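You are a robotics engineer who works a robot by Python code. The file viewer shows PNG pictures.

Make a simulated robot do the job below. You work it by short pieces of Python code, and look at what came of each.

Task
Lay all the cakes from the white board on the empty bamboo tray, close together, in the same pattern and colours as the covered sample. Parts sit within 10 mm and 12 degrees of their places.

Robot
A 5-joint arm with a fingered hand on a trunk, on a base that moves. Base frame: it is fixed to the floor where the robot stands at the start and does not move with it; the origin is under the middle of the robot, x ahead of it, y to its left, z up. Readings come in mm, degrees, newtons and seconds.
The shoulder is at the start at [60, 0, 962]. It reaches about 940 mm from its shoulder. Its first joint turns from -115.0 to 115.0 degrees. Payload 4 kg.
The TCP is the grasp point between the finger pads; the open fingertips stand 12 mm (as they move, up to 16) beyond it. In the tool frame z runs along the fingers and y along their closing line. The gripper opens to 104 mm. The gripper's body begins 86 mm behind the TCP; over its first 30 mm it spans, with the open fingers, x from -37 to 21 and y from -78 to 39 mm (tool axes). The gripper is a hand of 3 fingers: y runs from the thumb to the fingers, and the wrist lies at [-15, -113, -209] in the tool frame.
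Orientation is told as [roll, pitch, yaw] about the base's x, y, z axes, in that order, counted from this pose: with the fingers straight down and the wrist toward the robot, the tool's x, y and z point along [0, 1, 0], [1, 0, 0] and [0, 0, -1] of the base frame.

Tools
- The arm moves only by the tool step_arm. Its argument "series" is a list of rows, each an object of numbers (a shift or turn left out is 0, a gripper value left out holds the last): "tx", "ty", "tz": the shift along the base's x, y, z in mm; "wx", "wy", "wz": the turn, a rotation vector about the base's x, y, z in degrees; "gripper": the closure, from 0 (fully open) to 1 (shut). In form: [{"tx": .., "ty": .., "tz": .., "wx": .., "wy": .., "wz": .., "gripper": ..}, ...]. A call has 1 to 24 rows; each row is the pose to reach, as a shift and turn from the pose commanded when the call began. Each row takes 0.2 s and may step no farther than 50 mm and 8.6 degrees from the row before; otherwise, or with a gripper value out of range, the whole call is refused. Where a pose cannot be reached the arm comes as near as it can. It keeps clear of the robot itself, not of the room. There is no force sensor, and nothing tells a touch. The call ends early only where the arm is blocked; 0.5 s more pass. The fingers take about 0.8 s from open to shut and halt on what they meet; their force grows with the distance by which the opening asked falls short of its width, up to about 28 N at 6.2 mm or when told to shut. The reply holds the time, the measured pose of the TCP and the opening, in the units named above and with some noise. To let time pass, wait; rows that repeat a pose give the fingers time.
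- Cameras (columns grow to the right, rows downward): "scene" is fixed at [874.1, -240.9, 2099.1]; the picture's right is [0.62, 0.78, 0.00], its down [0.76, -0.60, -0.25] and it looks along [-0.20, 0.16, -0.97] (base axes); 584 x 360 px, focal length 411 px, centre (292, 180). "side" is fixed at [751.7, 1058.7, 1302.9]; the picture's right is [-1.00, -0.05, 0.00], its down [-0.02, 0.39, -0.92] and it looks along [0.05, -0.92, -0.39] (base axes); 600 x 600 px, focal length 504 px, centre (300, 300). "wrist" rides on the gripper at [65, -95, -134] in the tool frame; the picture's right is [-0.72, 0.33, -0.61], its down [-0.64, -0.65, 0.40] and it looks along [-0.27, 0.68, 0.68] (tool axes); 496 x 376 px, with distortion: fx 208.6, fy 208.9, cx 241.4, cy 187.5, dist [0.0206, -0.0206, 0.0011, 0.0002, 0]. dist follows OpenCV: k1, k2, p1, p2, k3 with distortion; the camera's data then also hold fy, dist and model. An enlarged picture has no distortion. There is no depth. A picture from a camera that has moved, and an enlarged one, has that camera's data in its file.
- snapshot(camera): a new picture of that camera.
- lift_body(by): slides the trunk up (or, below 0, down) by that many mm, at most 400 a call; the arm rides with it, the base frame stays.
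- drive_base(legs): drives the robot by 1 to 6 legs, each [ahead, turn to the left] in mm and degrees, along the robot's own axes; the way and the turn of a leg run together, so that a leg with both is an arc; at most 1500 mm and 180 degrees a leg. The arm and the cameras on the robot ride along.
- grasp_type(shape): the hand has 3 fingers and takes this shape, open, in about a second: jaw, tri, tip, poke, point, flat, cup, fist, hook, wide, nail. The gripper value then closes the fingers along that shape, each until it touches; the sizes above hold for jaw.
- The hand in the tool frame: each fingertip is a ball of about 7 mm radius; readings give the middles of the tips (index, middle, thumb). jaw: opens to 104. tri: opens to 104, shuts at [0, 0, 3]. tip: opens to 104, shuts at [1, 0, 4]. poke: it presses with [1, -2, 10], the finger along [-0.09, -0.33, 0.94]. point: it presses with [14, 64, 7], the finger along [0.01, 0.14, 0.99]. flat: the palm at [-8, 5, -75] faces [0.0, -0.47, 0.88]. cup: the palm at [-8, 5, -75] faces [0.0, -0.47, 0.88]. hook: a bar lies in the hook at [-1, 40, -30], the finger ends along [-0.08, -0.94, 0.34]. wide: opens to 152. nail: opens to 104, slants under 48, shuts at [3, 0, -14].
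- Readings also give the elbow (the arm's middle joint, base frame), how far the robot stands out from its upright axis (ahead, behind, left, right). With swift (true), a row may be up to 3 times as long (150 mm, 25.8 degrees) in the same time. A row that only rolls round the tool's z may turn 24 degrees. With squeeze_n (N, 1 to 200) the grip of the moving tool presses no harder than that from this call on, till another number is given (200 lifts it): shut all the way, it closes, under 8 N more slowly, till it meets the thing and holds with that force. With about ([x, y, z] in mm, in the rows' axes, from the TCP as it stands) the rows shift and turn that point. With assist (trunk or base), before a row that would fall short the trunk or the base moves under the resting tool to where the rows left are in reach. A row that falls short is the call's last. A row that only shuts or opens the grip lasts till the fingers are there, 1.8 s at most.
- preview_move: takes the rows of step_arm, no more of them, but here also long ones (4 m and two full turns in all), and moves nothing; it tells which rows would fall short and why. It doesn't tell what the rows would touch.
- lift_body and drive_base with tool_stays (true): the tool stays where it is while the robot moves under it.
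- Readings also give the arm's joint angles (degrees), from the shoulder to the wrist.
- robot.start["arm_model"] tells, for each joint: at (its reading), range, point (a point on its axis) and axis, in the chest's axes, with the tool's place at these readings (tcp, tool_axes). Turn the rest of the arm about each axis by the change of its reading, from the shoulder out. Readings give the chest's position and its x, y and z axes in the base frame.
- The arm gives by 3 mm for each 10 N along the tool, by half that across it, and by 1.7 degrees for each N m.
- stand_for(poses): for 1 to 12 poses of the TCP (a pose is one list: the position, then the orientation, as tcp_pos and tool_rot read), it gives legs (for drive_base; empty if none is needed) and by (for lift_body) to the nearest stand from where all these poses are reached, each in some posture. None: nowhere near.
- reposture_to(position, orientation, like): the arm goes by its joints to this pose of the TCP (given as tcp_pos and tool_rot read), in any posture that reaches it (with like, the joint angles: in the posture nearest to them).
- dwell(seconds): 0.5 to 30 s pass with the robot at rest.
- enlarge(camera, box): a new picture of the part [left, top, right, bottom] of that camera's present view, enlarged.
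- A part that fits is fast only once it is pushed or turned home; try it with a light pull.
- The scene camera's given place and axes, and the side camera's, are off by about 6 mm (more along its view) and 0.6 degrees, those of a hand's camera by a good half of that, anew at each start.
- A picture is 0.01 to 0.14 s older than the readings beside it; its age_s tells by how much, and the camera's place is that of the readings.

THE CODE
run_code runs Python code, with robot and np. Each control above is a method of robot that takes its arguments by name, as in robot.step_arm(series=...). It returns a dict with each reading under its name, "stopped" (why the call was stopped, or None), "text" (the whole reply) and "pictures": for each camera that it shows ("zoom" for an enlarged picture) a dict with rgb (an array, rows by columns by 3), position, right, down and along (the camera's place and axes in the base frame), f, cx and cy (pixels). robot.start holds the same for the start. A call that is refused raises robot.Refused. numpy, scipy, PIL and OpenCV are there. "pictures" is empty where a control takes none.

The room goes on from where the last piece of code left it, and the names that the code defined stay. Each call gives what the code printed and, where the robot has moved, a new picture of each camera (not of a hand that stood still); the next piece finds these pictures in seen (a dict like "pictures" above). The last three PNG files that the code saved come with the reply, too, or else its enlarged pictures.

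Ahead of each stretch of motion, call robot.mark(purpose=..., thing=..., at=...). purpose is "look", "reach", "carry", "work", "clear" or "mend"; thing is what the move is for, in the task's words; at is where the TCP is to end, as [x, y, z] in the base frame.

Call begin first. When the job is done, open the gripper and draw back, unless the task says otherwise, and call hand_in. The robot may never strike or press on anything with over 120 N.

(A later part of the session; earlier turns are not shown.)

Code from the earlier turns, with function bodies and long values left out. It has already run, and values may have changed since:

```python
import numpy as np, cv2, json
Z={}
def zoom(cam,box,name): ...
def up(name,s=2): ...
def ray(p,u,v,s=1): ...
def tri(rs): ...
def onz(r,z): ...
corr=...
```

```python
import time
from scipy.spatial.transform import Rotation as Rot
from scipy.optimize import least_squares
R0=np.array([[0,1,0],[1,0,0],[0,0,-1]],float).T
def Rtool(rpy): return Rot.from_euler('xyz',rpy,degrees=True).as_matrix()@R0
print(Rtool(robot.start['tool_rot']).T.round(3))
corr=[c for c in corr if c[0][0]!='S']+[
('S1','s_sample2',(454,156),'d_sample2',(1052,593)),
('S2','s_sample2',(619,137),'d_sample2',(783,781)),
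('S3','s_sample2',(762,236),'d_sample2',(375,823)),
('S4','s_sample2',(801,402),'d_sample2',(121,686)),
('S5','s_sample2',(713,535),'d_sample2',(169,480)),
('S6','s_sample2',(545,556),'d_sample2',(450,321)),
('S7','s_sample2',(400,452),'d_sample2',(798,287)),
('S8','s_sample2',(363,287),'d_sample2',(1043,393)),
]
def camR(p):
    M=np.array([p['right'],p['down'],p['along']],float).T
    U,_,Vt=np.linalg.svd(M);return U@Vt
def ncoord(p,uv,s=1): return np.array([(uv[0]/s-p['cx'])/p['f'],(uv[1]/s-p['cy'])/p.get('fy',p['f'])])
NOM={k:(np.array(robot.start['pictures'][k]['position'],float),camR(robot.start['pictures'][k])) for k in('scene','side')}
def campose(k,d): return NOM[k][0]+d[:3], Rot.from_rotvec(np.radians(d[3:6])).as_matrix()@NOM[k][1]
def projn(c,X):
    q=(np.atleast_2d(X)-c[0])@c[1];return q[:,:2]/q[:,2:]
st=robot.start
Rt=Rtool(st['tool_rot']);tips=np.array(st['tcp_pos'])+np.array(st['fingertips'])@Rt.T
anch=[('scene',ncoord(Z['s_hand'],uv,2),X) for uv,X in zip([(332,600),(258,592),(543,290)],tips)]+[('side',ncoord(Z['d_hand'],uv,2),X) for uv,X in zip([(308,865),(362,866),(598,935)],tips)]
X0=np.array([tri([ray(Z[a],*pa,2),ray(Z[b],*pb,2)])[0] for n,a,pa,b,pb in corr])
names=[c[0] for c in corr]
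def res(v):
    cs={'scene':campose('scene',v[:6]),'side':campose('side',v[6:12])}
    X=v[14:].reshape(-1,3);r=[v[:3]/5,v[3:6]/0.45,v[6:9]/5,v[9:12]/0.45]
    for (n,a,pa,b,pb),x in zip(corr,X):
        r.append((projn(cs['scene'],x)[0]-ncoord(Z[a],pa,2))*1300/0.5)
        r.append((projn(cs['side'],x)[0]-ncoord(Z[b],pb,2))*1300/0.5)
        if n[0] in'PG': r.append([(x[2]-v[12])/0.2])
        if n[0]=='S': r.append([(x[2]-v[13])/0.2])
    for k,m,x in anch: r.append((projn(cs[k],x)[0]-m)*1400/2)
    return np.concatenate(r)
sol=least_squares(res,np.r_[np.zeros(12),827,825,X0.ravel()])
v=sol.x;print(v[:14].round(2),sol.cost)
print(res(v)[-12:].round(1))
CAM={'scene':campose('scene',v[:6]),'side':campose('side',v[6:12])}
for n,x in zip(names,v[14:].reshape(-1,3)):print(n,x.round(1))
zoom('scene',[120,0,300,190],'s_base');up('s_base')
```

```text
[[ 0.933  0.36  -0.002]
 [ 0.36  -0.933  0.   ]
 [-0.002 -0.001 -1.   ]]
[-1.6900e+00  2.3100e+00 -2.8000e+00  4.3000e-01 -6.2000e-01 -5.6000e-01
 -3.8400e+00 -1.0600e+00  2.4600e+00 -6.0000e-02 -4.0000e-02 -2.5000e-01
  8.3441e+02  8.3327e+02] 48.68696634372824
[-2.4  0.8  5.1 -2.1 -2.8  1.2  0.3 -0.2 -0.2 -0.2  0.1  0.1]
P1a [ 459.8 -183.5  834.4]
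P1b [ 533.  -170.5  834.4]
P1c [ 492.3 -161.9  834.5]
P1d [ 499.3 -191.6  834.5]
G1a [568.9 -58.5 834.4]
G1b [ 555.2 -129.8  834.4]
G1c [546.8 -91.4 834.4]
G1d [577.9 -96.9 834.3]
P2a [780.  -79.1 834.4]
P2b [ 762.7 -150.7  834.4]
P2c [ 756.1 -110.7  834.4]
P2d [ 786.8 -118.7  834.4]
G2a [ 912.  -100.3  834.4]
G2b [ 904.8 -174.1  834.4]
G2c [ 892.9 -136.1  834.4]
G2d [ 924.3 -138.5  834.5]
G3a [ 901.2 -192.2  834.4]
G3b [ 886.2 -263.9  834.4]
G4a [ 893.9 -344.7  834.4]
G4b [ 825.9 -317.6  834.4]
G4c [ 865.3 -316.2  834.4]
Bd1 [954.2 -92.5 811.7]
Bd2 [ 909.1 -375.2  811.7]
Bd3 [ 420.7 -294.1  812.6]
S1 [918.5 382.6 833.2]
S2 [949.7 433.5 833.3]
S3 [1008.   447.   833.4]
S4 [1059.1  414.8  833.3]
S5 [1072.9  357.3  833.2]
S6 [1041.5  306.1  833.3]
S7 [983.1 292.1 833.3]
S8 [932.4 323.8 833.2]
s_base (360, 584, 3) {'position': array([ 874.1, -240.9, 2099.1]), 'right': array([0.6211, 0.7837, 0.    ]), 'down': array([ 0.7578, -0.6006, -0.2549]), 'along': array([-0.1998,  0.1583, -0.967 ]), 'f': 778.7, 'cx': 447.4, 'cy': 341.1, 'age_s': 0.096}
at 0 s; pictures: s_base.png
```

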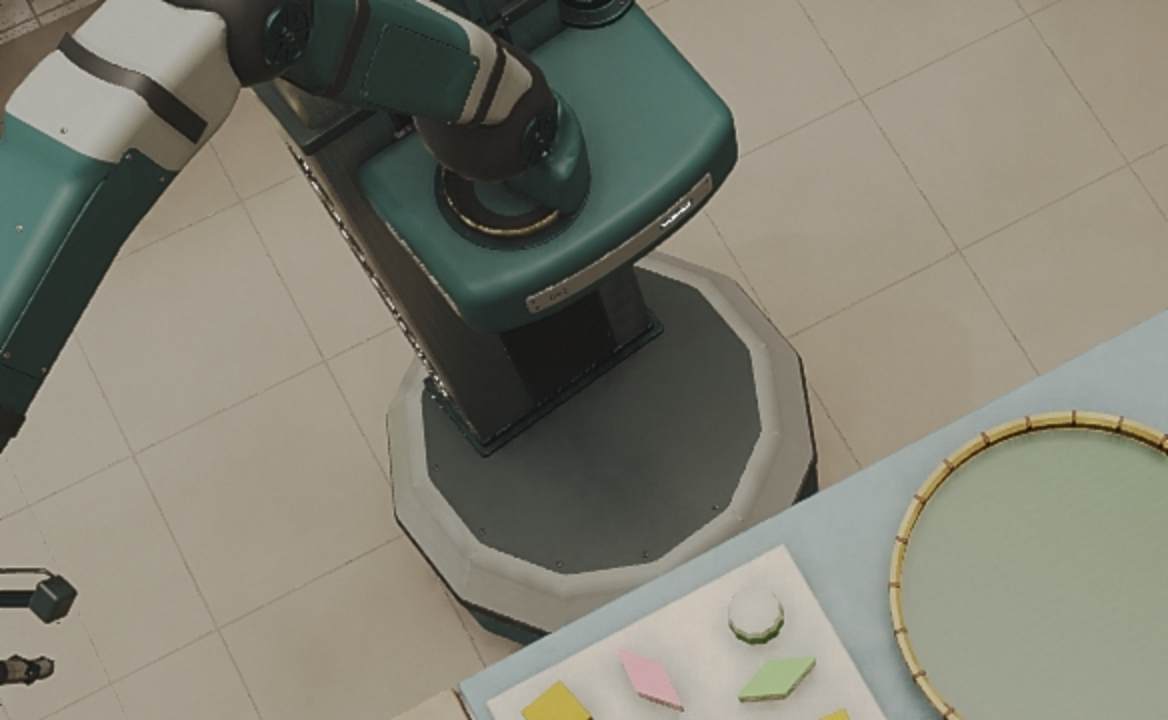

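```python
def W(name,uv,z,s=2):
    p=Z[name];k='scene' if abs(p['position'][2]-2099.1)<1 else 'side'
    c=CAM[k];n=ncoord(p,uv,s);d=c[1]@np.array([n[0],n[1],1]);return c[0]+d*(z-c[0][2])/d[2]
zt=834.4
PIX={
'P1':('s_b1',[(304,236),(407,266),(459,372),(354,337)]),
'G1':('s_b1',[(590,349),(661,264),(773,255),(703,341)]),
'P2':('s_b2',[(734,354),(811,264),(926,259),(850,349)]),
'P3':('s_b2',[(407,323),(472,223),(586,203),(521,302)]),
'P4':('s_b2',[(160,451),(239,354),(353,345),(277,441)]),
'G2':('s_b3',[(812,283),(876,180),(995,157),(932,260)]),
'G3':('s_b3',[(566,415),(643,317),(762,309),(687,407)]),
'G4':('s_b3',[(323,373),(400,467),(385,596),(307,502)]),
'Y1':('s_b1',[(73,386),(167,309),(243,396),(151,473)]),
'B1':('s_b1',[(165,523),(269,459),(332,555),(228,620)]),
'B2':('s_b2',[(154,123),(270,80),(311,189),(196,232)]),
'Y2':('s_b1',[(733,423),(844,377),(890,483),(780,530)]),
'Y3':('s_b3',[(95,90),(200,16),(271,118),(167,192)]),
'Y4':('s_b3',[(475,152),(583,87),(646,196),(538,262)]),
'B3':('s_b3',[(357,262),(469,197),(528,309),(417,374)]),
'B4':('s_b2',[(850,458),(963,403),(1016,513),(903,568)]),
}
def wrap(a,m): return (a+m/2)%m-m/2
def quad(k,pts):
    pts=np.array(pts)[:,:2];c=pts.mean(0)
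    if k[0] in'PG':
        d=pts[2]-pts[0];e=pts[3]-pts[1]
        return c,wrap(np.degrees(np.arctan2(d[1],d[0])),180),(np.linalg.norm(d),np.linalg.norm(e))
    es=np.roll(pts,-1,0)-pts;a=np.angle(np.sum(np.exp(4j*np.arctan2(es[:,1],es[:,0]))))/4
    return c,np.degrees(a),np.linalg.norm(es,axis=1)
for k,(n,pts) in PIX.items():
    c,a,l=quad(k,[W(n,p,zt) for p in pts]);print(k,c.round(1),round(a,1),np.round(l,1))
RP={'R1':('s_b1',(495,490)),'R2':('s_b1',(581,589)),'R3':('s_b1',(937,611)),'R4':('s_b2',(595,444))}
for k,(n,p) in RP.items():print(k,W(n,p,819).round(1), np.linalg.norm(W(n,p,819)-W(n,(p[0]+57,p[1]),819))*2)
print('W',W('s_b1',(630,143),838).round(1))
S=v[14:].reshape(-1,3)[-8:];sc=S.mean(0);print('star',sc)
for x in S:print(np.linalg.norm((x-sc)[:2]).round(1),np.degrees(np.arctan2(*(x-sc)[1::-1])).round(1))
for k,pts in {'Ya':[(450,147),(513,58),(613,126),(552,214)],'Ba':[(622,131),(738,116),(763,230),(650,246)],'Yb':[(710,326),(773,236),(874,309),(813,399)],'Bb':[(696,423),(811,410),(838,528),(722,543)],'Yc':[(548,568),(613,473),(715,547),(651,643)],'Bc':[(396,460),(513,445),(539,565),(421,582)],'Yd':[(282,380),(350,288),(454,361),(388,453)],'Bd':[(327,167),(444,152),(470,267),(353,282)]}.items():
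    c,a,l=quad(k,[W('s_sample2',p,833.3) for p in pts]);d=c-sc[:2];print(k,np.linalg.norm(d).round(1),np.degrees(np.arctan2(d[1],d[0])).round(1),round(a,1),np.round(l,1))
for p in[(377,76),(831,195),(762,638),(294,513)]:
    d=(W('s_sample2',p,818)-sc)[:2];print('red',np.linalg.norm(d).round(1),np.degrees(np.arctan2(d[1],d[0])).round(1))
def circ(P):
    P=np.array(P)[:,:2];A=np.c_[2*P,np.ones(len(P))];s=np.linalg.lstsq(A,(P**2).sum(1),rcond=None)[0];r=np.sqrt(s[2]+s[0]**2+s[1]**2);return s[:2].round(1),r.round(1),(np.linalg.norm(P-s[:2],axis=1)-r).std().round(2)
print('tray',circ([W('s_tray',p,826,1) for p in[(290,36),(358,56),(411,106),(437,171),(422,241),(369,295),(296,314),(222,298),(166,241),(148,170),(166,102),(221,53)]]))
print('sample tray',circ([W('s_sample2',p,826) for p in[(236,43),(171,129),(132,233),(125,345),(148,461),(201,569),(279,661),(844,54),(924,140),(980,241),(1010,350),(1009,464),(978,570),(918,660)]]))
e1=W('s_base',(458,685),804);e2=W('s_base',(1168,310),804);print('edge',e1,e2,np.degrees(np.arctan2(*(e2-e1)[1::-1])))
for p in[(395,515),(387,415),(458,600),(818,460),(800,355),(740,283)]:print('base',[W('s_base',p,z)[:2].round() for z in (200,300)])
for p in[(480,322),(735,115),(360,170),(635,0)]:print('chest',W('s_base',p,850).round())
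```

```text
P1 [ 496.1 -176.8] 9.9 [74.9 31.3]
G1 [562.2 -94.2] 79.4 [72.5 31.9]
P2 [ 771.3 -114.8] 77.4 [73.3 31.9]
P3 [ 688.  -194.3] 85.4 [73.1 32.1]
P4 [ 673.4 -285.4] 80.2 [73.3 32.4]
G2 [ 908.6 -137.2] 84.6 [74.  31.7]
G3 [ 894.  -227.9] 78.6 [72.9 32.1]
G4 [ 860.1 -331.2] -21.8 [73.1 32.1]
Y1 [ 473.1 -256.4] 3.2 [41.9 42.2 41.2 42.4]
B1 [ 535.3 -263.1] -5.1 [41.7 41.2 41.6 41.3]
B2 [ 602.  -242.4] -17.2 [42.2 41.  41.6 41. ]
Y2 [633.6 -92.3] -15.4 [42.1 41.3 41.6 41.6]
Y3 [ 727.8 -300.7] -2.9 [42.2 41.8 41.7 41.8]
Y4 [ 825.1 -216.8] -8.2 [41.8 41.5 41.7 41.6]
B3 [ 828.8 -269.6] -9.5 [42.4 41.3 41.8 41.2]
B4 [ 839.8 -125.9] -13.4 [42.7 40.7 42.4 40.5]
R1 [ 571.3 -185.6  819. ] 40.06230713112967
R2 [ 618.3 -183.5  819. ] 39.81377472695706
R3 [702.4 -91.5 819. ] 39.85211295280215
R4 [ 756.  -205.7  819. ] 38.99545786904221
W [505.4 -73.  838. ]
star [995.64777139 369.65357636 833.27009623]
78.2 170.5
78.7 125.8
78.4 80.9
77.9 35.4
78.2 -9.1
78.4 -54.2
78.5 -99.2
78.2 -144.1
Ya 76.5 148.6 13.9 [42.1 41.9 41.2 42. ]
Ba 75.2 103.4 -31.7 [42.7 42.3 41.4 42.7]
Yb 76.2 58.3 12.6 [42.  42.1 41.3 42.4]
Bb 76.2 12.8 -32.5 [41.3 42.1 41.5 42.7]
Yc 76.6 -31.9 12.9 [42.5 41.9 42.4 42. ]
Bc 76.2 -76.5 -31.8 [41.9 42.6 42.  43.1]
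Yd 77.0 -121.6 13.2 [42.7 43.3 42.1 43.5]
Bd 76.1 -166.0 -31.5 [42.7 42.5 42.4 42.5]
red 117.8 170.4
red 118.0 80.8
red 117.6 -8.9
red 116.8 -99.2
tray (array([659.1, 154.3]), np.float64(157.2), np.float64(1.4))
sample tray (array([994.6, 367.6]), np.float64(157.0), np.float64(0.35))
edge [ 390.18890602 -307.20754113  804.        ] [504.62712647 401.88761341 804.        ] 80.83229516602866
base [array([ -72., -272.]), array([ -22., -271.])]
base [array([-194., -202.]), array([-137., -204.])]
base [array([  73., -275.]), array([ 115., -273.])]
base [array([209., 200.]), array([244., 177.])]
base [array([ 76., 274.]), array([118., 247.])]
base [array([-57., 276.]), array([ -8., 249.])]
chest [ 149. -101.  850.]
chest [124. 200. 850.]
chest [-41. -99. 850.]
chest [-31. 201. 850.]
at 0 s; pictures: none, as the robot has not moved
```

```python
from scipy.optimize import brentq
TH=np.radians(-9.2)
RT=np.array([[np.cos(TH),-np.sin(TH)],[np.sin(TH),np.cos(TH)]])
def t2b(p): return RT@np.array(p[:2],float)
def b2t(p): return RT.T@np.array(p[:2],float)
WR=np.array([-15.,-113,-209]);AX=np.array([0,0.602,0.7985])
def Rof(c,e,tau):
    return Rot.from_euler('ZYX',[c,-e,tau],degrees=True).as_matrix()@R0
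def ik(P,c,e,S,off=np.zeros(3)):
    # P: place of the tool point off; c: yaw of closing line (base frame); e: its elevation
    def f(tau):
        R=Rof(c,e,tau);w=P+R@(WR-off)-S;a=R@AX
        return (w[0]*a[1]-w[1]*a[0])/np.hypot(w[0],w[1])
    tau=brentq(f,-60,60)
    R=Rof(c,e,tau);w=P+R@(WR-off)-S
    return R,P-R@off,dict(tau=tau,az=np.degrees(np.arctan2(w[1],w[0])),d=np.linalg.norm(w))
def shoulder(r): return np.array(r['chest position'])+60*np.array(r['chest axes'][0])
print(ik(np.array(st['tcp_pos']),-68.9,0,shoulder(st))[2])
for i in range(4):
    r=robot.snapshot(camera='wrist');print({k:r.get(k) for k in('clock','tcp_pos','tool_rot','chest position','robot x, y, heading')})
def rpy(R): return Rot.from_matrix(R@R0.T).as_euler('xyz',degrees=True)
for P,c in [((860,-331,830),45.7),((908,-137,830),17),((700,147,830),58.3),((1000,-200,830),-9)]:
    print(P,c,robot.stand_for(poses=[list(P)+[0,0,c]])['text'])
zoom('scene',[430,190,584,290],'tmp');up('tmp')
```

```text
{'tau': -0.11603344133725059, 'az': np.float64(-69.05390766897914), 'd': np.float64(576.6410599920596)}
{'clock': None, 'tcp_pos': None, 'tool_rot': None, 'chest position': None, 'robot x, y, heading': None}
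{'clock': None, 'tcp_pos': None, 'tool_rot': None, 'chest position': None, 'robot x, y, heading': None}
{'clock': None, 'tcp_pos': None, 'tool_rot': None, 'chest position': None, 'robot x, y, heading': None}
{'clock': None, 'tcp_pos': None, 'tool_rot': None, 'chest position': None, 'robot x, y, heading': None}
(860, -331, 830) 45.7 legs: None
by: None
(908, -137, 830) 17 legs: None
by: None
(700, 147, 830) 58.3 legs: None
by: None
(1000, -200, 830) -9 legs: None
by: None
tmp (360, 584, 3) {'position': array([ 874.1, -240.9, 2099.1]), 'right': array([0.6211, 0.7837, 0.    ]), 'down': array([ 0.7578, -0.6006, -0.2549]), 'along': array([-0.1998,  0.1583, -0.967 ]), 'f': 1479.5, 'cx': -467.2, 'cy': -36.0, 'age_s': 0.096}
at 0 s; pictures: scene, wrist, side, tmp.png
```

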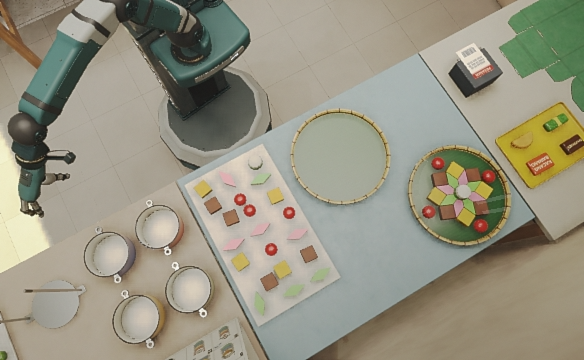

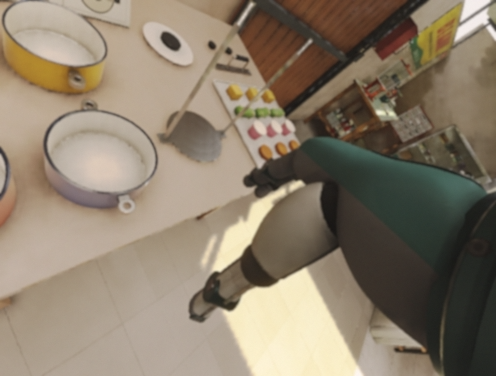

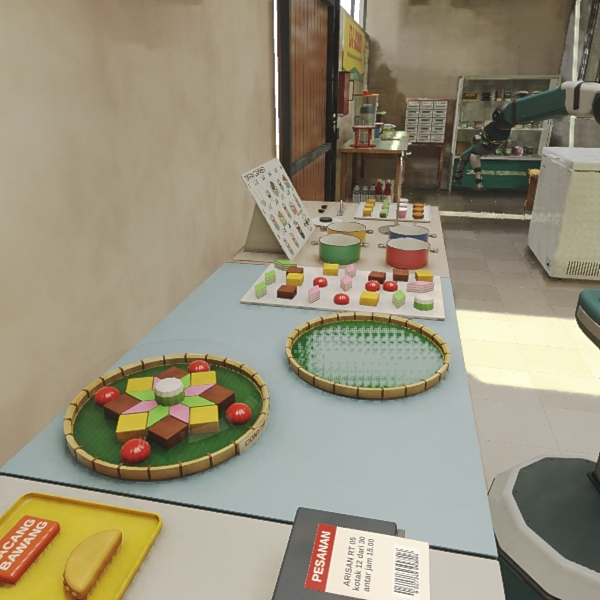

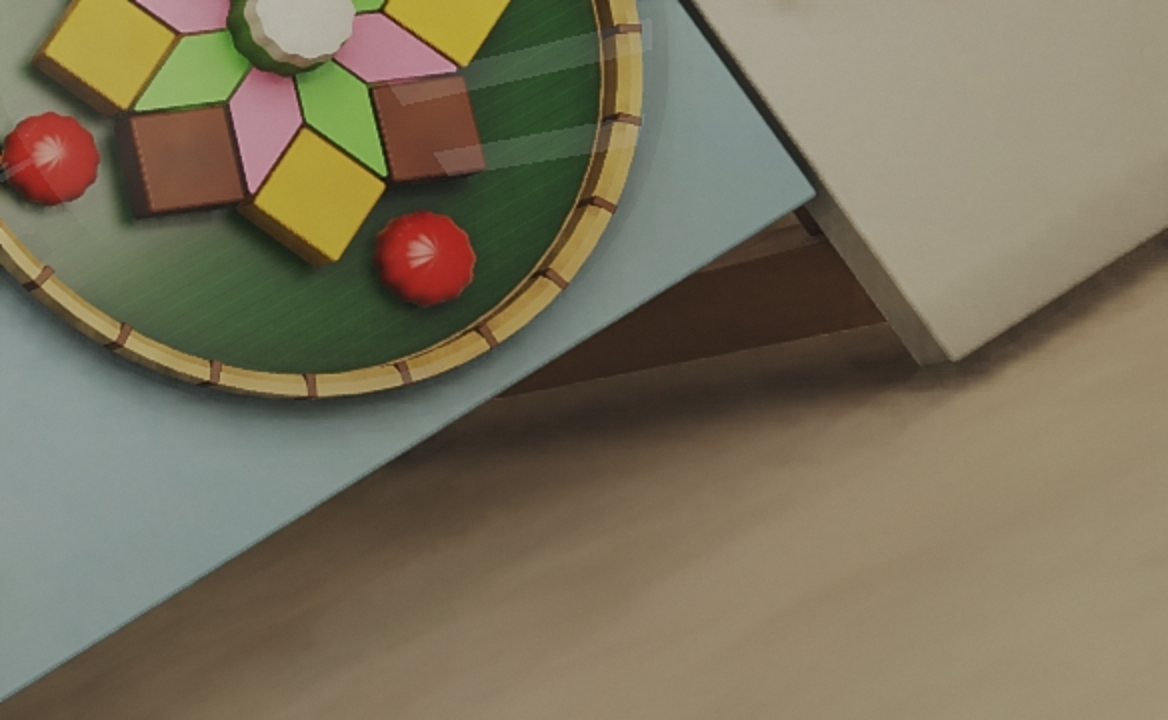

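```python
CK={}
for k,(n,pts) in PIX.items():
    c,a,l=quad(k,[W(n,p,zt) for p in pts]);CK[k]=np.r_[c,a]
for k,(n,p) in RP.items():CK[k]=np.r_[W(n,p,819)[:2],0]
CK['W']=np.r_[W('s_b1',(630,143),838)[:2],0]
TC=np.array([659.1,154.3]);THD=-9.2
RD,RS,RR=42.3,77.3,118.
def slot(phi,rad): return TC+rad*np.array([np.cos(np.radians(phi+THD)),np.sin(np.radians(phi+THD))])
def Sof(u,v,h): return np.r_[t2b((u+60*np.cos(np.radians(h)),v+60*np.sin(np.radians(h)))),961]
def ev(stand,xy,ct,z=826,e=0):
    R,P,i=ik(np.r_[xy,z],ct+THD,e,Sof(*stand));return dict(tau=round(i['tau'],1),j1=round(i['az']-THD-stand[2],1),d=round(i['d']))
for k in CK:print(k,b2t(CK[k]).round(),round(CK[k][2]-THD,1))
s1=(115,215,62)
print(ev(s1,CK['P1'][:2],19.1-67.5),ev(s1,slot(225,RD),-22.5),ev(s1,slot(45,RD),-22.5),ev(s1,CK['G1'][:2],88.6-112.5))
for s in[(125,-250,62),(125,-300,75),(125,-250,90),(125,-200,45)]:print(s,ev(s,slot(180,RD),67.5),ev(s,slot(0,RD),67.5))
for s in[(125,-560,30),(125,-600,45),(125,-500,45),(125,-550,60),(125,-500,90)]:print(s,ev(s,CK['G4'][:2],54.9))
```

```text
P1 [518. -95.] 19.1
G1 [570.  -3.] 88.6
P2 [780.  10.] 86.6
P3 [710. -82.] 94.6
P4 [ 710. -174.] 89.4
G2 [919.  10.] 93.8
G3 [919. -82.] 87.8
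G4 [ 902. -189.] -12.6
Y1 [ 508. -177.] 12.4
B1 [ 571. -174.] 4.1
B2 [ 633. -143.] -8.0
Y2 [640.  10.] -6.2
Y3 [ 767. -180.] 6.3
Y4 [849. -82.] 1.0
B3 [ 861. -134.] -0.3
B4 [849.  10.] -4.2
R1 [594. -92.] 9.2
R2 [640. -82.] 9.2
R3 [708.  22.] 9.2
R4 [779. -82.] 9.2
W [511.   9.] 9.2
{'tau': 1.8, 'j1': np.float64(-108.0), 'd': 414} {'tau': 11.0, 'j1': np.float64(-70.3), 'd': 338} {'tau': 17.2, 'j1': np.float64(-63.1), 'd': 384} {'tau': -7.1, 'j1': np.float64(-95.3), 'd': 399}
(125, -250, 62) {'tau': -16.6, 'j1': np.float64(-15.2), 'd': 509} {'tau': -21.1, 'j1': np.float64(-20.0), 'd': 563}
(125, -300, 75) {'tau': -15.0, 'j1': np.float64(-26.5), 'd': 553} {'tau': -19.3, 'j1': np.float64(-31.2), 'd': 605}
(125, -250, 90) {'tau': -18.5, 'j1': np.float64(-45.3), 'd': 521} {'tau': -22.9, 'j1': np.float64(-49.8), 'd': 576}
(125, -200, 45) {'tau': -17.9, 'j1': np.float64(0.3), 'd': 469} {'tau': -22.7, 'j1': np.float64(-4.6), 'd': 523}
(125, -560, 30) {'tau': -24.7, 'j1': np.float64(-4.1), 'd': 669}
(125, -600, 45) {'tau': -23.3, 'j1': np.float64(-17.8), 'd': 692}
(125, -500, 45) {'tau': -30.3, 'j1': np.float64(-23.9), 'd': 639}
(125, -550, 60) {'tau': -27.6, 'j1': np.float64(-36.7), 'd': 670}
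(125, -500, 90) {'tau': -33.1, 'j1': np.float64(-71.0), 'd': 667}
at 0 s; pictures: none, as the robot has not moved
```

```python
from scipy.optimize import minimize
LAST=dict(robot.start);LOG=[]
def upd(r):
    global LAST
    LAST=r;LOG.append({k:v for k,v in r.items() if k not in('pictures',)})
    if r.get('stopped'):print('STOPPED',r['stopped'])
    return r
def standnow():
    c=b2t(LAST['chest position']);a=LAST['chest axes'][0]
    return np.array([c[0],c[1],np.degrees(np.arctan2(a[1],a[0]))-THD])
def roll(s,legs,n=8):
    s=np.array(s,float);out=[]
    for L,T in legs:
        for i in range(n):
            h=np.radians(s[2]+T/n/2);k=np.sinc(np.radians(T/n/2)/np.pi)
            s=s+[L/n*k*np.cos(h),L/n*k*np.sin(h),T/n];out.append(s)
    return np.array(out)
def legs_to(s0,s1,umax=134,ns=(2,3)):
    best=None;rng=np.random.default_rng(0)
    umax=max(umax,s0[0]+1,s1[0]+1)
    for n in ns:
        for t in range(14):
            x0=np.c_[rng.normal(0,1,n),rng.normal(0,.7,n)].ravel()
            lg=lambda x:x.reshape(-1,2)*[300,60]
            cost=lambda x:np.sum(np.sqrt(x[0::2]**2+x[1::2]**2+1e-4))+0.5*n
            o=minimize(cost,x0,method='SLSQP',constraints=[dict(type='eq',fun=lambda x:(roll(s0,lg(x))[-1]-s1)/[100,100,30]),dict(type='ineq',fun=lambda x:(umax-roll(s0,lg(x))[:,0])/100)])
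            if o.success and(best is None or o.fun<best[0]-1e-3):best=(o.fun,lg(o.x))
    return best[1].round(1).tolist()
lg=legs_to(standnow(),np.array([112,212,61.]));print(lg)
robot.mark(purpose='reach',thing='pink diamond cake',at=[496,-177,828])
r=upd(robot.drive_base(legs=lg));print(r['text'],standnow())
r=upd(robot.grasp_type(shape='tip'));print(r['text'])
```

```text
[[-25.0, 49.1], [261.3, 2.7]]
clock: 4.3
tcp_pos: [786.1, 56.8, 1019.0]
tool_rot: [-0.1, 0.1, -18.1]
grip_width: 103.7
shape: jaw
fingertips: [[5.3, 58.2, 2.6], [-11.0, 59.1, 4.0], [0.1, -59.8, 1.8]]
joint angles: [69.1, 20.8, 0.0, 81.3, 0.0, 41.0, -0.2]
elbow: [335.3, 188.7, 1265.3]
trunk travel left (down, up): [-475.0, 515.0]
robot x, y, heading: [150.1, 195.8, 50.5]
stands out: [336.0, 286.0, 326.0, 655.0]
chest position: [152.1, 191.7, 962.5]
chest axes: [[0.6332, 0.774, -0.0003], [-0.774, 0.6332, 0.0001], [0.0002, 0.0002, 1.0]] [119.49420224 213.55195066  59.91381816]
clock: 5.2
tcp_pos: [785.6, 57.0, 1019.3]
tool_rot: [0.0, 0.1, -18.2]
grip_width: 97.9
shape: tip
fingertips: [[0.3, 58.5, 2.3], [-8.5, -3.0, -46.1], [0.1, -59.8, 1.8]]
joint angles: [69.0, 20.7, 0.0, 81.3, 0.0, 41.0, -0.2]
elbow: [335.3, 188.7, 1265.3]
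trunk travel left (down, up): [-475.0, 515.0]
robot x, y, heading: [150.0, 195.7, 50.5]
stands out: [335.0, 286.0, 326.0, 641.0]
chest position: [151.8, 191.3, 962.5]
chest axes: [[0.6335, 0.7738, 0.0], [-0.7738, 0.6335, 0.0001], [0.0001, 0.0, 1.0]]
at 5 s; pictures: scene, wrist, side
```

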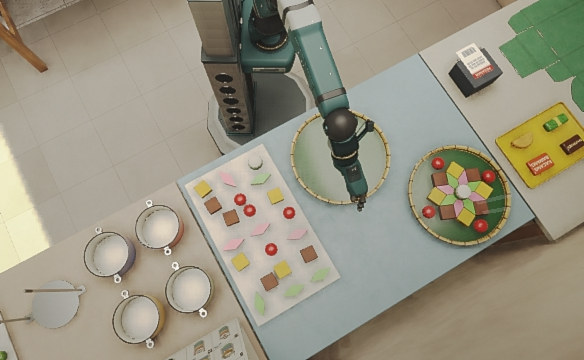

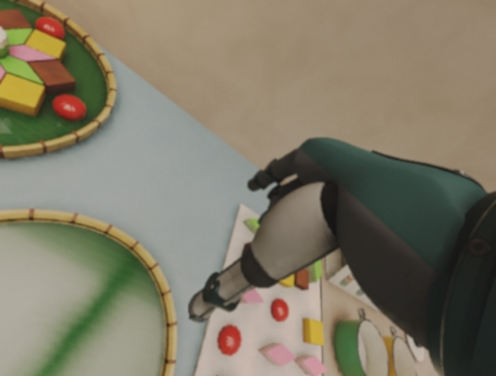

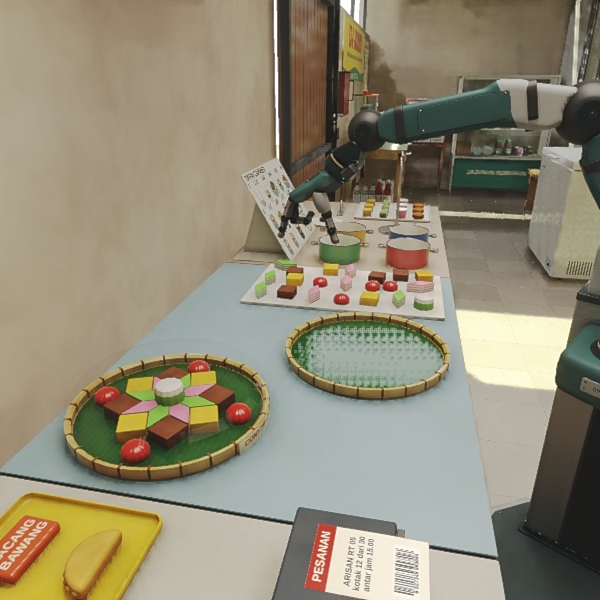

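```python
R_1=dict(LAST)
zoom('wrist',[0,0,130,130],'w1a');up('w1a')
zoom('wrist',[205,250,345,376],'w1b');up('w1b')
zoom('side',[265,160,365,260],'d1h');up('d1h')
```

```text
w1a (375, 496, 3) {'position': array([ 715.7,  147.8, 1152.3]), 'right': array([ 0.0852, -0.7837,  0.6153]), 'down': array([-0.8203, -0.4057, -0.4031]), 'along': array([ 0.5656, -0.4703, -0.6774]), 'f': 527.5, 'cx': 722.6, 'cy': 519.9, 'age_s': 0.078}
w1b (375, 496, 3) {'position': array([ 715.7,  147.8, 1152.3]), 'right': array([ 0.0852, -0.7837,  0.6154]), 'down': array([-0.8203, -0.4058, -0.4031]), 'along': array([ 0.5656, -0.4703, -0.6774]), 'f': 621.9, 'cx': 147.7, 'cy': -184.8, 'age_s': 0.095}
d1h (600, 600, 3) {'position': array([ 751.7, 1058.7, 1302.9]), 'right': array([-0.9985, -0.054 ,  0.    ]), 'down': array([-0.0211,  0.391 , -0.9202]), 'along': array([ 0.0496, -0.9188, -0.3915]), 'f': 3025.1, 'cx': 210.0, 'cy': 840.0, 'age_s': 0.096}
at 9 s; pictures: w1a.png, w1b.png, d1h.png
```

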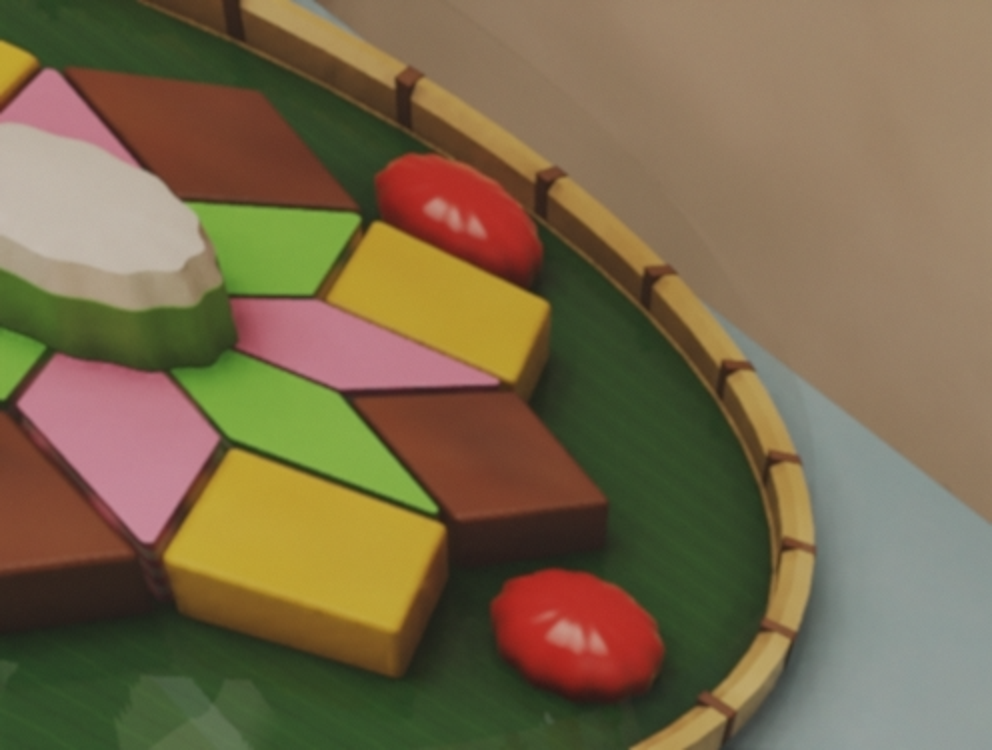

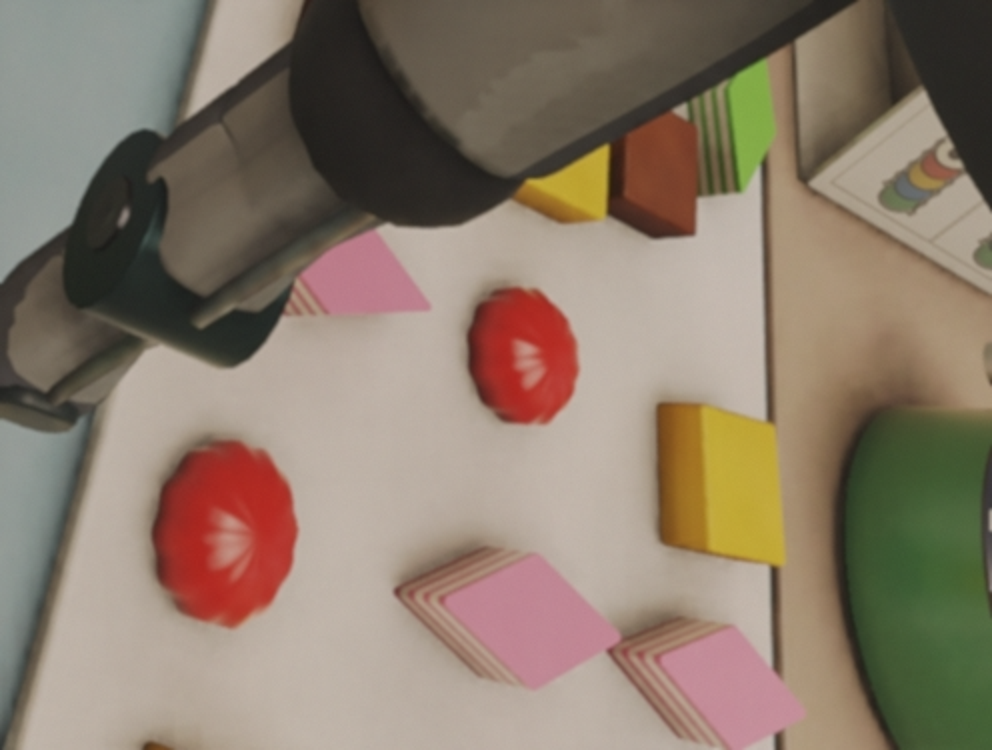

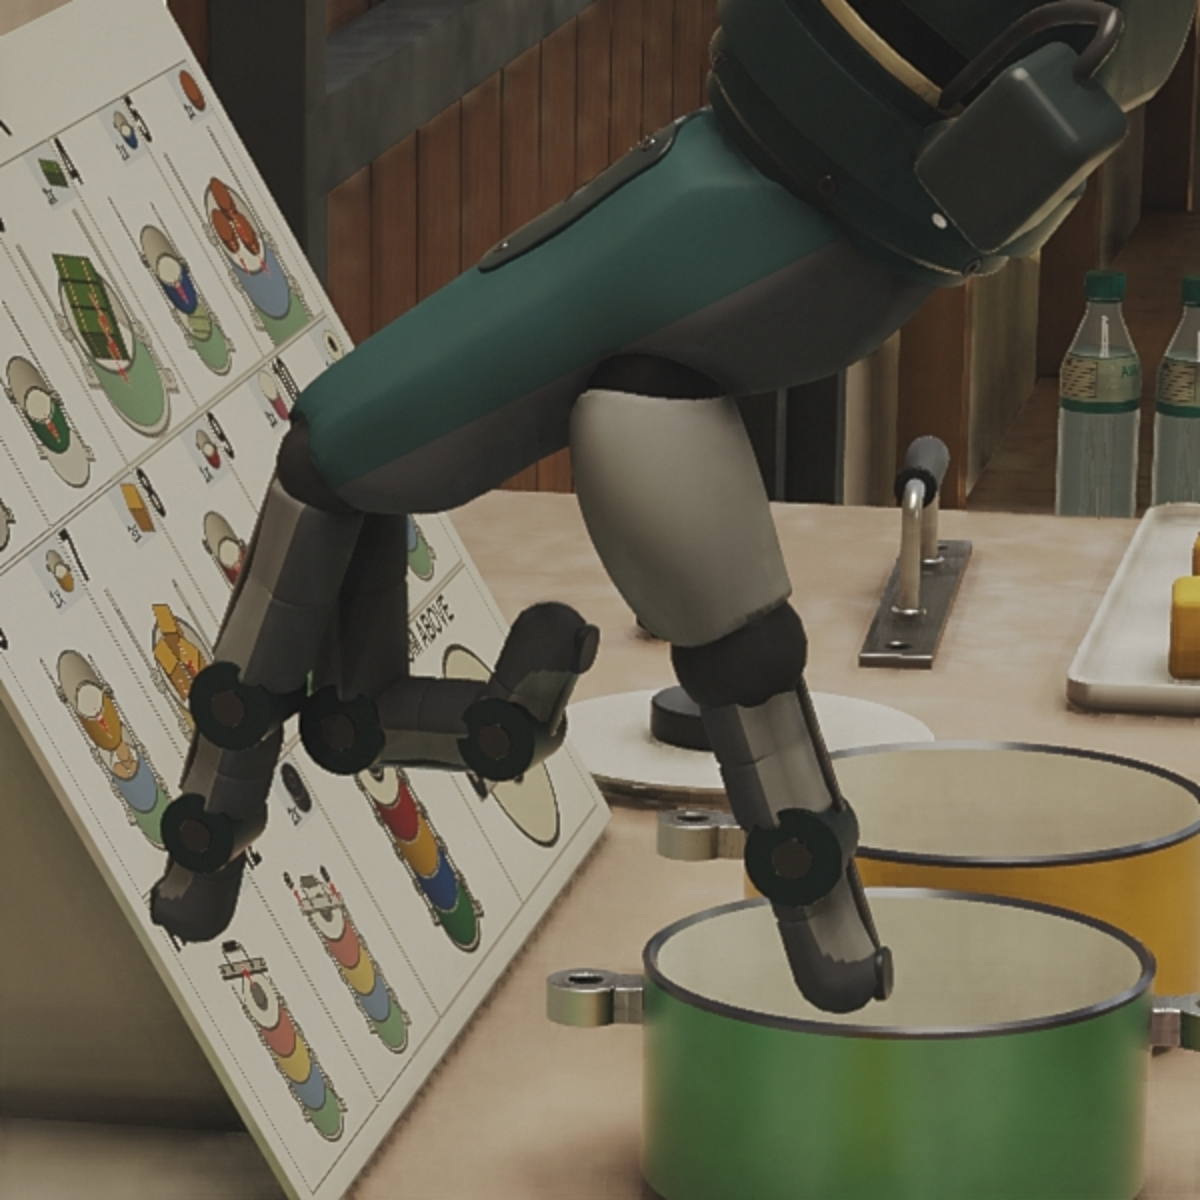

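```python
zoom('scene',[310,160,408,220],'s1h');up('s1h')
zoom('wrist',[160,160,340,330],'w1h');up('w1h')
```

```text
s1h (360, 584, 3) {'position': array([ 874.1, -240.9, 2099.1]), 'right': array([0.6211, 0.7837, 0.    ]), 'down': array([ 0.7578, -0.6006, -0.2549]), 'along': array([-0.1998,  0.1583, -0.967 ]), 'f': 2449.1, 'cx': -107.3, 'cy': 120.4, 'age_s': 0.107}
w1h (375, 496, 3) {'position': array([ 715.7,  147.8, 1152.3]), 'right': array([ 0.0852, -0.7837,  0.6153]), 'down': array([-0.8203, -0.4057, -0.4031]), 'along': array([ 0.5656, -0.4703, -0.6774]), 'f': 464.0, 'cx': 229.0, 'cy': 60.9, 'age_s': 0.096}
at 11 s; pictures: s1h.png, w1h.png
```

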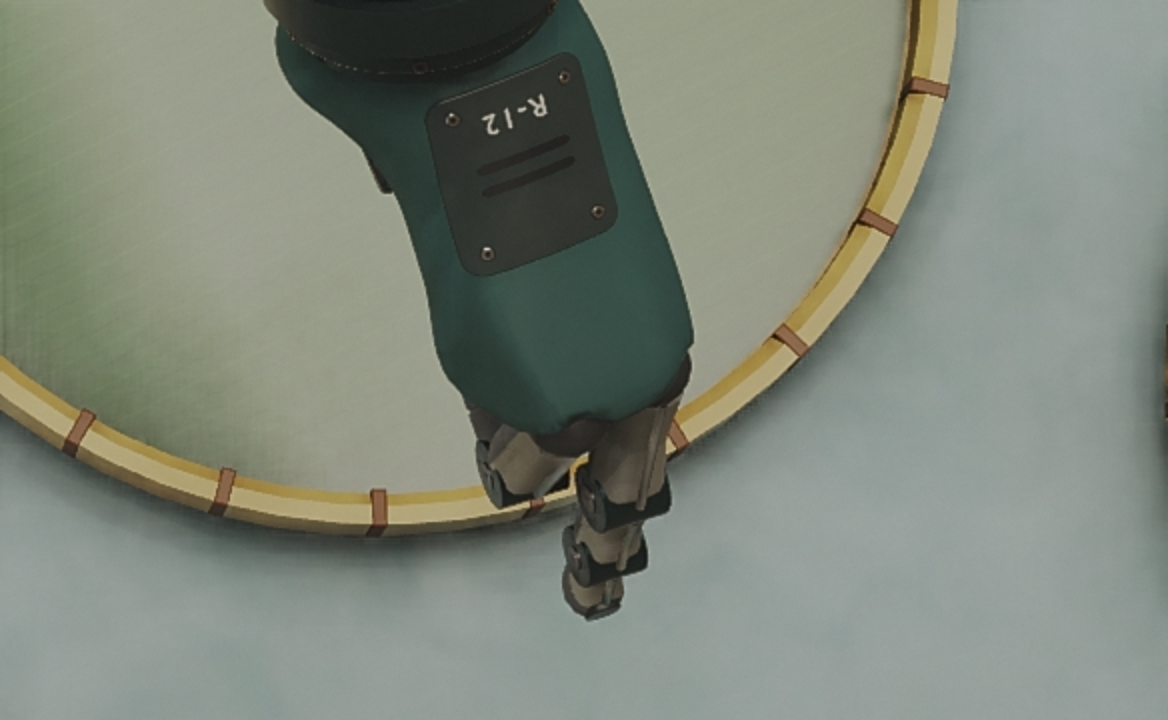

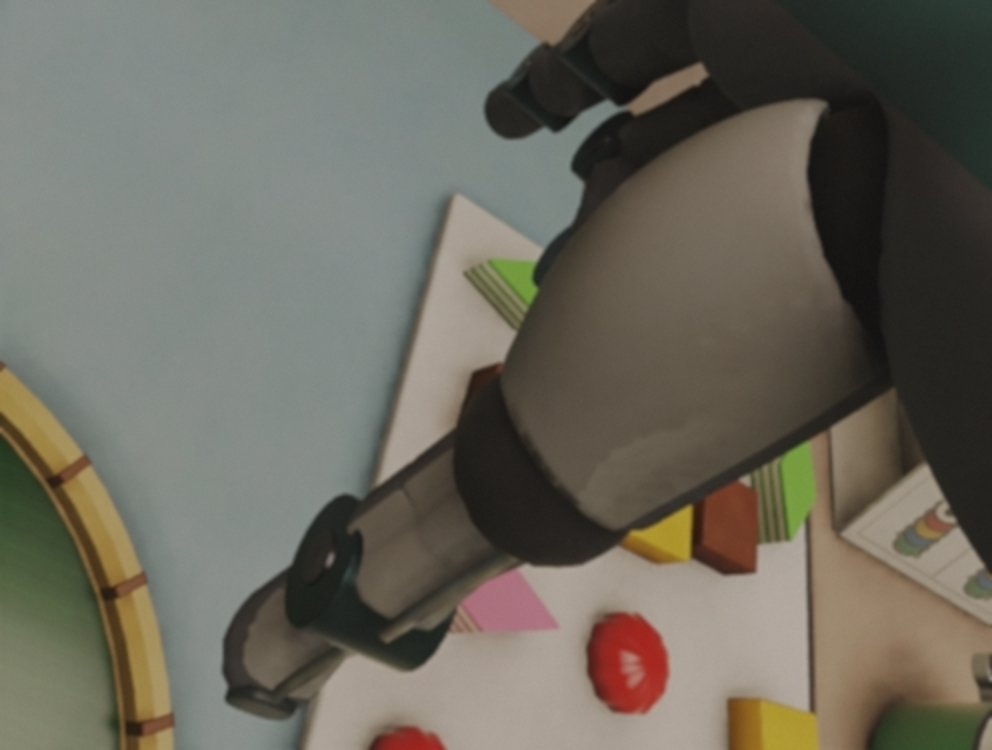

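```python
OBS=[];ANC=[]
def kind(p):
    if np.allclose(p['position'],NOM['scene'][0],atol=.2):return'scene'
    if np.allclose(p['position'],NOM['side'][0],atol=.2):return'side'
    return'wrist'
def ob(name,pic,uv,s=2):OBS.append((name,Z[pic],ncoord(Z[pic],uv,s)))
def tipsof(r):return np.array(r['tcp_pos'])+np.array(r['fingertips'])@Rtool(r['tool_rot']).T
def an(pic,uv,X,sig=1.0,s=2):ANC.append((Z[pic],ncoord(Z[pic],uv,s),np.array(X),sig))
for n,a,pa,b,pb in corr: ob(n,a,pa);ob(n,b,pb)
for n,uv in[('S7',(437,512)),('S8',(148,543)),('S6',(499,383)),('S5',(360,215)),('S4',(50,68))]:ob(n,'w1a',uv)
for n,uv,sv in[('P3a',(443,599),(586,203)),('P3b',(620,638),(407,323)),('P3c',(536,689),(472,223)),('P3d',(534,552),(521,302)),('P4a',(659,659),(353,345)),('P4b',(805,712),(160,451)),('P4d',(731,625),(277,441))]:
    ob(n,'w1b',uv);ob(n,'s_b2',sv)
ob('P3a','d_b1',(1152,596));ob('P3b','d_b1',(1166,490));ob('P3d','d_b1',(1094,541));ob('P4a','d_b2',(42,464));ob('P4b','d_b2',(79,372));ob('P4c','d_b2',(121,424));ob('P4c','s_b2',(239,354))
ob('P2b','w1b',(430,308));ob('Bd1','w1h',(457,193));ob('G2a','w1h',(489,260))
T0=tipsof(robot.start);T1=tipsof(R_1)
an('d_hand',(308,865),T0[0],1.5);an('d_hand',(362,866),T0[1],1.5);an('d_hand',(598,935),T0[2],1.5)
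an('s_hand',(332,600),T0[0],2);an('s_hand',(541,290),T0[2],2)
an('d1h',(196,901),T1[0],.7);an('d1h',(838,968),T1[2],.7);an('s1h',(592,587),T1[0],.7)
an('w1h',(513,109),T1[0],.5);an('w1h',(268,665),T1[2],.7)
WC=np.zeros(6)
def pose(p,v=None):
    k=kind(p)
    if k!='wrist': return CAM[k] if v is None else campose(k,v[:6] if k=='scene' else v[6:12])
    d=WC if v is None else v[12:18];R=camR(p)
    return np.array(p['position'])+R@d[:3],R@Rot.from_rotvec(np.radians(d[3:])).as_matrix()
def rayc(c,m):
    d=c[1]@np.array([m[0],m[1],1]);return c[0],d/np.linalg.norm(d)
def BA(show=True):
    global CAM,WC,PT,ZB,ZS
    nm=sorted({o[0] for o in OBS});ix={n:i for i,n in enumerate(nm)}
    X0=np.array([tri([rayc(pose(p),m) for n_,p,m in OBS if n_==n])[0] for n in nm])
    pics={id(o[1]):o[1] for o in OBS};pics.update({id(a[0]):a[0] for a in ANC})
    def res(v):
        cs={i:pose(p,v) for i,p in pics.items()};X=v[20:].reshape(-1,3)
        r=[v[:3]/6,v[3:6]/.5,v[6:9]/6,v[9:12]/.5,v[12:15]/3,v[15:18]/.3]
        for n,p,m in OBS:
            c=cs[id(p)];x=X[ix[n]];r.append((projn(c,x)[0]-m)*np.linalg.norm(x-c[0])/0.5)
        for n in nm:
            if n[0] in'PG':r.append([(X[ix[n],2]-v[18])/.2])
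            if n[0]=='S':r.append([(X[ix[n],2]-v[19])/.2])
        for p,m,x,s in ANC:
            c=cs[id(p)];r.append((projn(c,x)[0]-m)*np.linalg.norm(x-c[0])/s)
        return np.concatenate(r)
    o=least_squares(res,np.r_[np.zeros(18),834,833,X0.ravel()],loss='soft_l1',f_scale=2);v=o.x
    CAM={'scene':campose('scene',v[:6]),'side':campose('side',v[6:12])};WC=v[12:18];ZB,ZS=v[18:20]
    PT={n:v[20:].reshape(-1,3)[ix[n]] for n in nm};r=res(v)
    np.set_printoptions(suppress=True,linewidth=160)
    print(v[:20].round(2),'cost',round(o.cost,1),len(r))
    sd=np.sqrt(np.diag(np.linalg.inv(o.jac.T@o.jac)));print('sd z',sd[18:20].round(2),'sd P1a',sd[20:].reshape(-1,3)[ix['P1a']].round(2))
    ro=r[18:18+2*len(OBS)].reshape(-1,2)*.5
    print('big',[(OBS[i][0],kind(OBS[i][1]),ro[i].round(1).tolist()) for i in range(len(OBS)) if np.abs(ro[i]).max()>.9])
    print('anchors',(r[-2*len(ANC):].reshape(-1,2)*np.array([a[3] for a in ANC])[:,None]).round(1).tolist())
    print({n:PT[n].round(1).tolist() for n in('P1a','P1b','G2a','G4a','S1','Bd1','Bd3')})
BA()
```

```text
[ -1.96   6.35   4.11   0.13  -0.79  -0.63   0.07   5.04   1.39  -0.12  -0.04  -0.3    0.95  -3.25   1.63  -0.45  -0.14  -0.04 831.62 829.69] cost 49.3 261
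sd z [0.61 0.75] sd P1a [0.64 0.84 0.64]
big [('P1c', 'scene', [0.4, 1.1]), ('P1c', 'side', [1.1, 0.1]), ('P1d', 'side', [-0.9, 0.5]), ('P3c', 'wrist', [-1.1, 0.2]), ('P4d', 'wrist', [1.0, -0.2])]
anchors [[1.6, -1.0], [0.0, -0.9], [0.8, -0.5], [0.4, -0.0], [-0.8, 1.4], [-0.2, 0.6], [0.7, -0.0], [0.2, -0.6], [-0.4, 0.3], [1.1, -2.4]]
{'P1a': [460.6, -185.4, 831.6], 'P1b': [534.2, -172.4, 831.6], 'G2a': [915.7, -101.8, 831.5], 'G4a': [897.3, -348.4, 831.7], 'S1': [922.7, 383.4, 829.7], 'Bd1': [958.4, -94.4, 808.8], 'Bd3': [421.0, -296.8, 809.8]}
at 11 s; pictures: none, as the robot has not moved
```

```python
def remeasure():
    global TC
    for k,(n,pts) in PIX.items():
        c,a,l=quad(k,[W(n,p,ZB) for p in pts]);CK[k]=np.r_[c,a]
    for k,(n,p) in RP.items():CK[k]=np.r_[W(n,p,ZB-16)[:2],0]
    CK['W']=np.r_[W('s_b1',(630,143),ZB+4)[:2],0]
remeasure();print({k:v.round(1).tolist() for k,v in CK.items()})
CMD=None
def sync():
    global CMD
    CMD=[np.array(LAST['tcp_pos'],float),Rtool(LAST['tool_rot'])]
sync()
GR=0.0
def ce(R):
    y=R[:,1];return np.degrees(np.arctan2(y[1],y[0])),np.degrees(np.arcsin(y[2]))
def cur(off):
    c,e=ce(CMD[1]);return np.r_[CMD[0]+CMD[1]@off,c,e,GR]
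def path(wps,rad=35,vmax=44,amax=7.,v0=14,v1=5,acc=1.7):
    # wps rows: x,y,z,c,e,g ; rounded corners, eased speed
    wps=[np.array(w,float) for w in wps]
    dist=lambda a,b:max(np.linalg.norm((a-b)[:3]),np.linalg.norm((a-b)[3:5])*vmax/amax*.6,1e-6)
    pts=[wps[0]]
    for i in range(1,len(wps)-1):
        a,b,c=wps[i-1:i+2];ri=rad[i-1] if np.ndim(rad) else rad
        p=b+(a-b)*min(ri/dist(a,b),1 if i==1 else .5);q=b+(c-b)*min(ri/dist(b,c),1 if i==len(wps)-2 else .5)
        pts+=[(1-t)**2*p+2*t*(1-t)*b+t*t*q for t in np.linspace(0,1,12)]
    pts.append(wps[-1]);pts=np.array(pts)
    s=np.r_[0,np.cumsum([dist(a,b) for a,b in zip(pts[:-1],pts[1:])])];L=s[-1]
    for n in range(1,200):
        stp=np.minimum(np.minimum(v0*acc**np.arange(n),v1*acc**np.arange(n)[::-1]),vmax)
        if stp.sum()>=L:break
    ss=np.cumsum(stp)/stp.sum()*L
    return np.array([np.interp(ss,s,pts[:,j]) for j in range(6)]).T
def poses(ws,off):
    S=shoulder(LAST);out=[]
    for w in ws:
        R,P,i=ik(w[:3],w[3],w[4],S,off);out.append((P,R,w[5],i))
    # split rows that are too long
    res=[];prev=(CMD[0],CMD[1]);pw=cur(off)
    for w,o in zip(ws,out):
        n=int(np.ceil(max(np.linalg.norm(o[0]-prev[0])/48.5,np.degrees(Rot.from_matrix(o[1]@prev[1].T).magnitude())/8.2,1e-6)))
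        for j in range(1,n):
            x=pw+(w-pw)*j/n;R,P,i=ik(x[:3],x[3],x[4],S,off);res.append((P,R,x[5],i))
        res.append(o);prev=o;pw=w
    return res
def torows(ps):
    rows=[]
    for P,R,g,i in ps:
        t=P-CMD[0];w=np.degrees(Rot.from_matrix(R@CMD[1].T).as_rotvec())
        rows.append(dict(tx=float(t[0]),ty=float(t[1]),tz=float(t[2]),wx=float(w[0]),wy=float(w[1]),wz=float(w[2]),gripper=float(np.clip(g,0,1))))
    return rows
def run(ws,off,dry=False,**kw):
    global CMD,GR
    ps=poses(np.array(ws,float),off)
    h=standnow()[2]+THD;ds=[p[3]['d'] for p in ps];js=[p[3]['az']-h for p in ps]
    info='rows %d d %.0f..%.0f j1 %.0f..%.0f tau end %.1f'%(len(ps),min(ds),max(ds),min(js),max(js),ps[-1][3]['tau'])
    if dry:
        print(info,'|',robot.preview_move(series=torows(ps[:24]))['text']);return
    assert min(ds)>272 and max(ds)<697 and max(np.abs(js))<111.5,info
    while ps:
        k=len(ps) if len(ps)<=24 else min(24,len(ps)-6)
        ch,ps=ps[:k],ps[k:]
        r=upd(robot.step_arm(series=torows(ch),**kw))
        CMD=[ch[-1][0],ch[-1][1]];GR=float(ch[-1][2])
        ep=np.array(r['tcp_pos'])-CMD[0];er=np.degrees(Rot.from_matrix(Rtool(r['tool_rot'])@CMD[1].T).as_rotvec())
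        if r['stopped'] or np.linalg.norm(ep)>6:
            print(r['text']);raise RuntimeError('off course %s'%ep)
    print(info,'| err',ep.round(1),er.round(1),'w',r['grip_width'],'tips',r['fingertips'][0],r['fingertips'][2],'t',r['clock'])
    return r
OFF=np.array([0.3,-0.5,6.])
x,y,a=CK['P1'];c=a-67.5
w0=cur(OFF)
ws=path([w0,[x+15,y+15,ZB+75,c,0,.58],[x,y,ZB+28,c,0,.58]],rad=60)
print(ws.round(1));run(ws,OFF,dry=True)
```

```text
{'P1': [497.0, -178.7, 9.8], 'G1': [563.8, -95.6, 79.3], 'P2': [774.1, -116.6, 77.3], 'P3': [690.1, -196.5, 85.3], 'P4': [675.2, -288.3, 80.1], 'G2': [912.3, -139.3, 84.5], 'G3': [897.5, -230.6, 78.5], 'G4': [863.2, -334.7, -21.8], 'Y1': [473.6, -258.8, 3.1], 'B1': [536.3, -265.6, -5.2], 'B2': [603.4, -244.8, -17.3], 'Y2': [635.5, -93.8, -15.5], 'Y3': [730.0, -303.7, -3.0], 'Y4': [828.1, -219.4, -8.3], 'B3': [831.7, -272.6, -9.5], 'B4': [843.1, -127.8, -13.5], 'R1': [572.6, -187.7, 0.0], 'R2': [619.9, -185.7, 0.0], 'R3': [704.7, -93.1, 0.0], 'R4': [758.5, -208.2, 0.0], 'W': [506.8, -74.3, 0.0]}
[[ 775.4   49.5 1009.5  -19.6   -0.1    0. ]
 [ 758.7   36.  1002.9  -22.    -0.1    0.1]
 [ 730.2   12.9  991.8  -26.1   -0.1    0.1]
 [ 699.3  -12.1  979.8  -30.6   -0.1    0.2]
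 [ 668.4  -37.1  967.7  -35.1   -0.1    0.2]
 [ 637.5  -62.1  955.6  -39.5   -0.     0.3]
 [ 606.6  -87.1  943.6  -44.    -0.     0.4]
 [ 575.7 -112.1  931.5  -48.5   -0.     0.4]
 [ 545.  -137.   918.7  -52.9   -0.     0.5]
 [ 519.1 -158.7  898.7  -56.1   -0.     0.6]
 [ 506.9 -169.4  882.2  -57.2   -0.     0.6]
 [ 501.3 -174.6  870.9  -57.6   -0.     0.6]
 [ 498.5 -177.2  863.8  -57.7   -0.     0.6]
 [ 497.  -178.7  859.6  -57.7    0.     0.6]]
rows 14 d 419..567 j1 -106..-70 tau end 1.7 | every row is in reach
fingertips at the last pose, as now bent (base frame): [[528.0, -229.0, 864.0], [486.0, -182.0, 913.0], [465.0, -129.0, 864.0]]
at 14 s; pictures: scene, wrist, side
```

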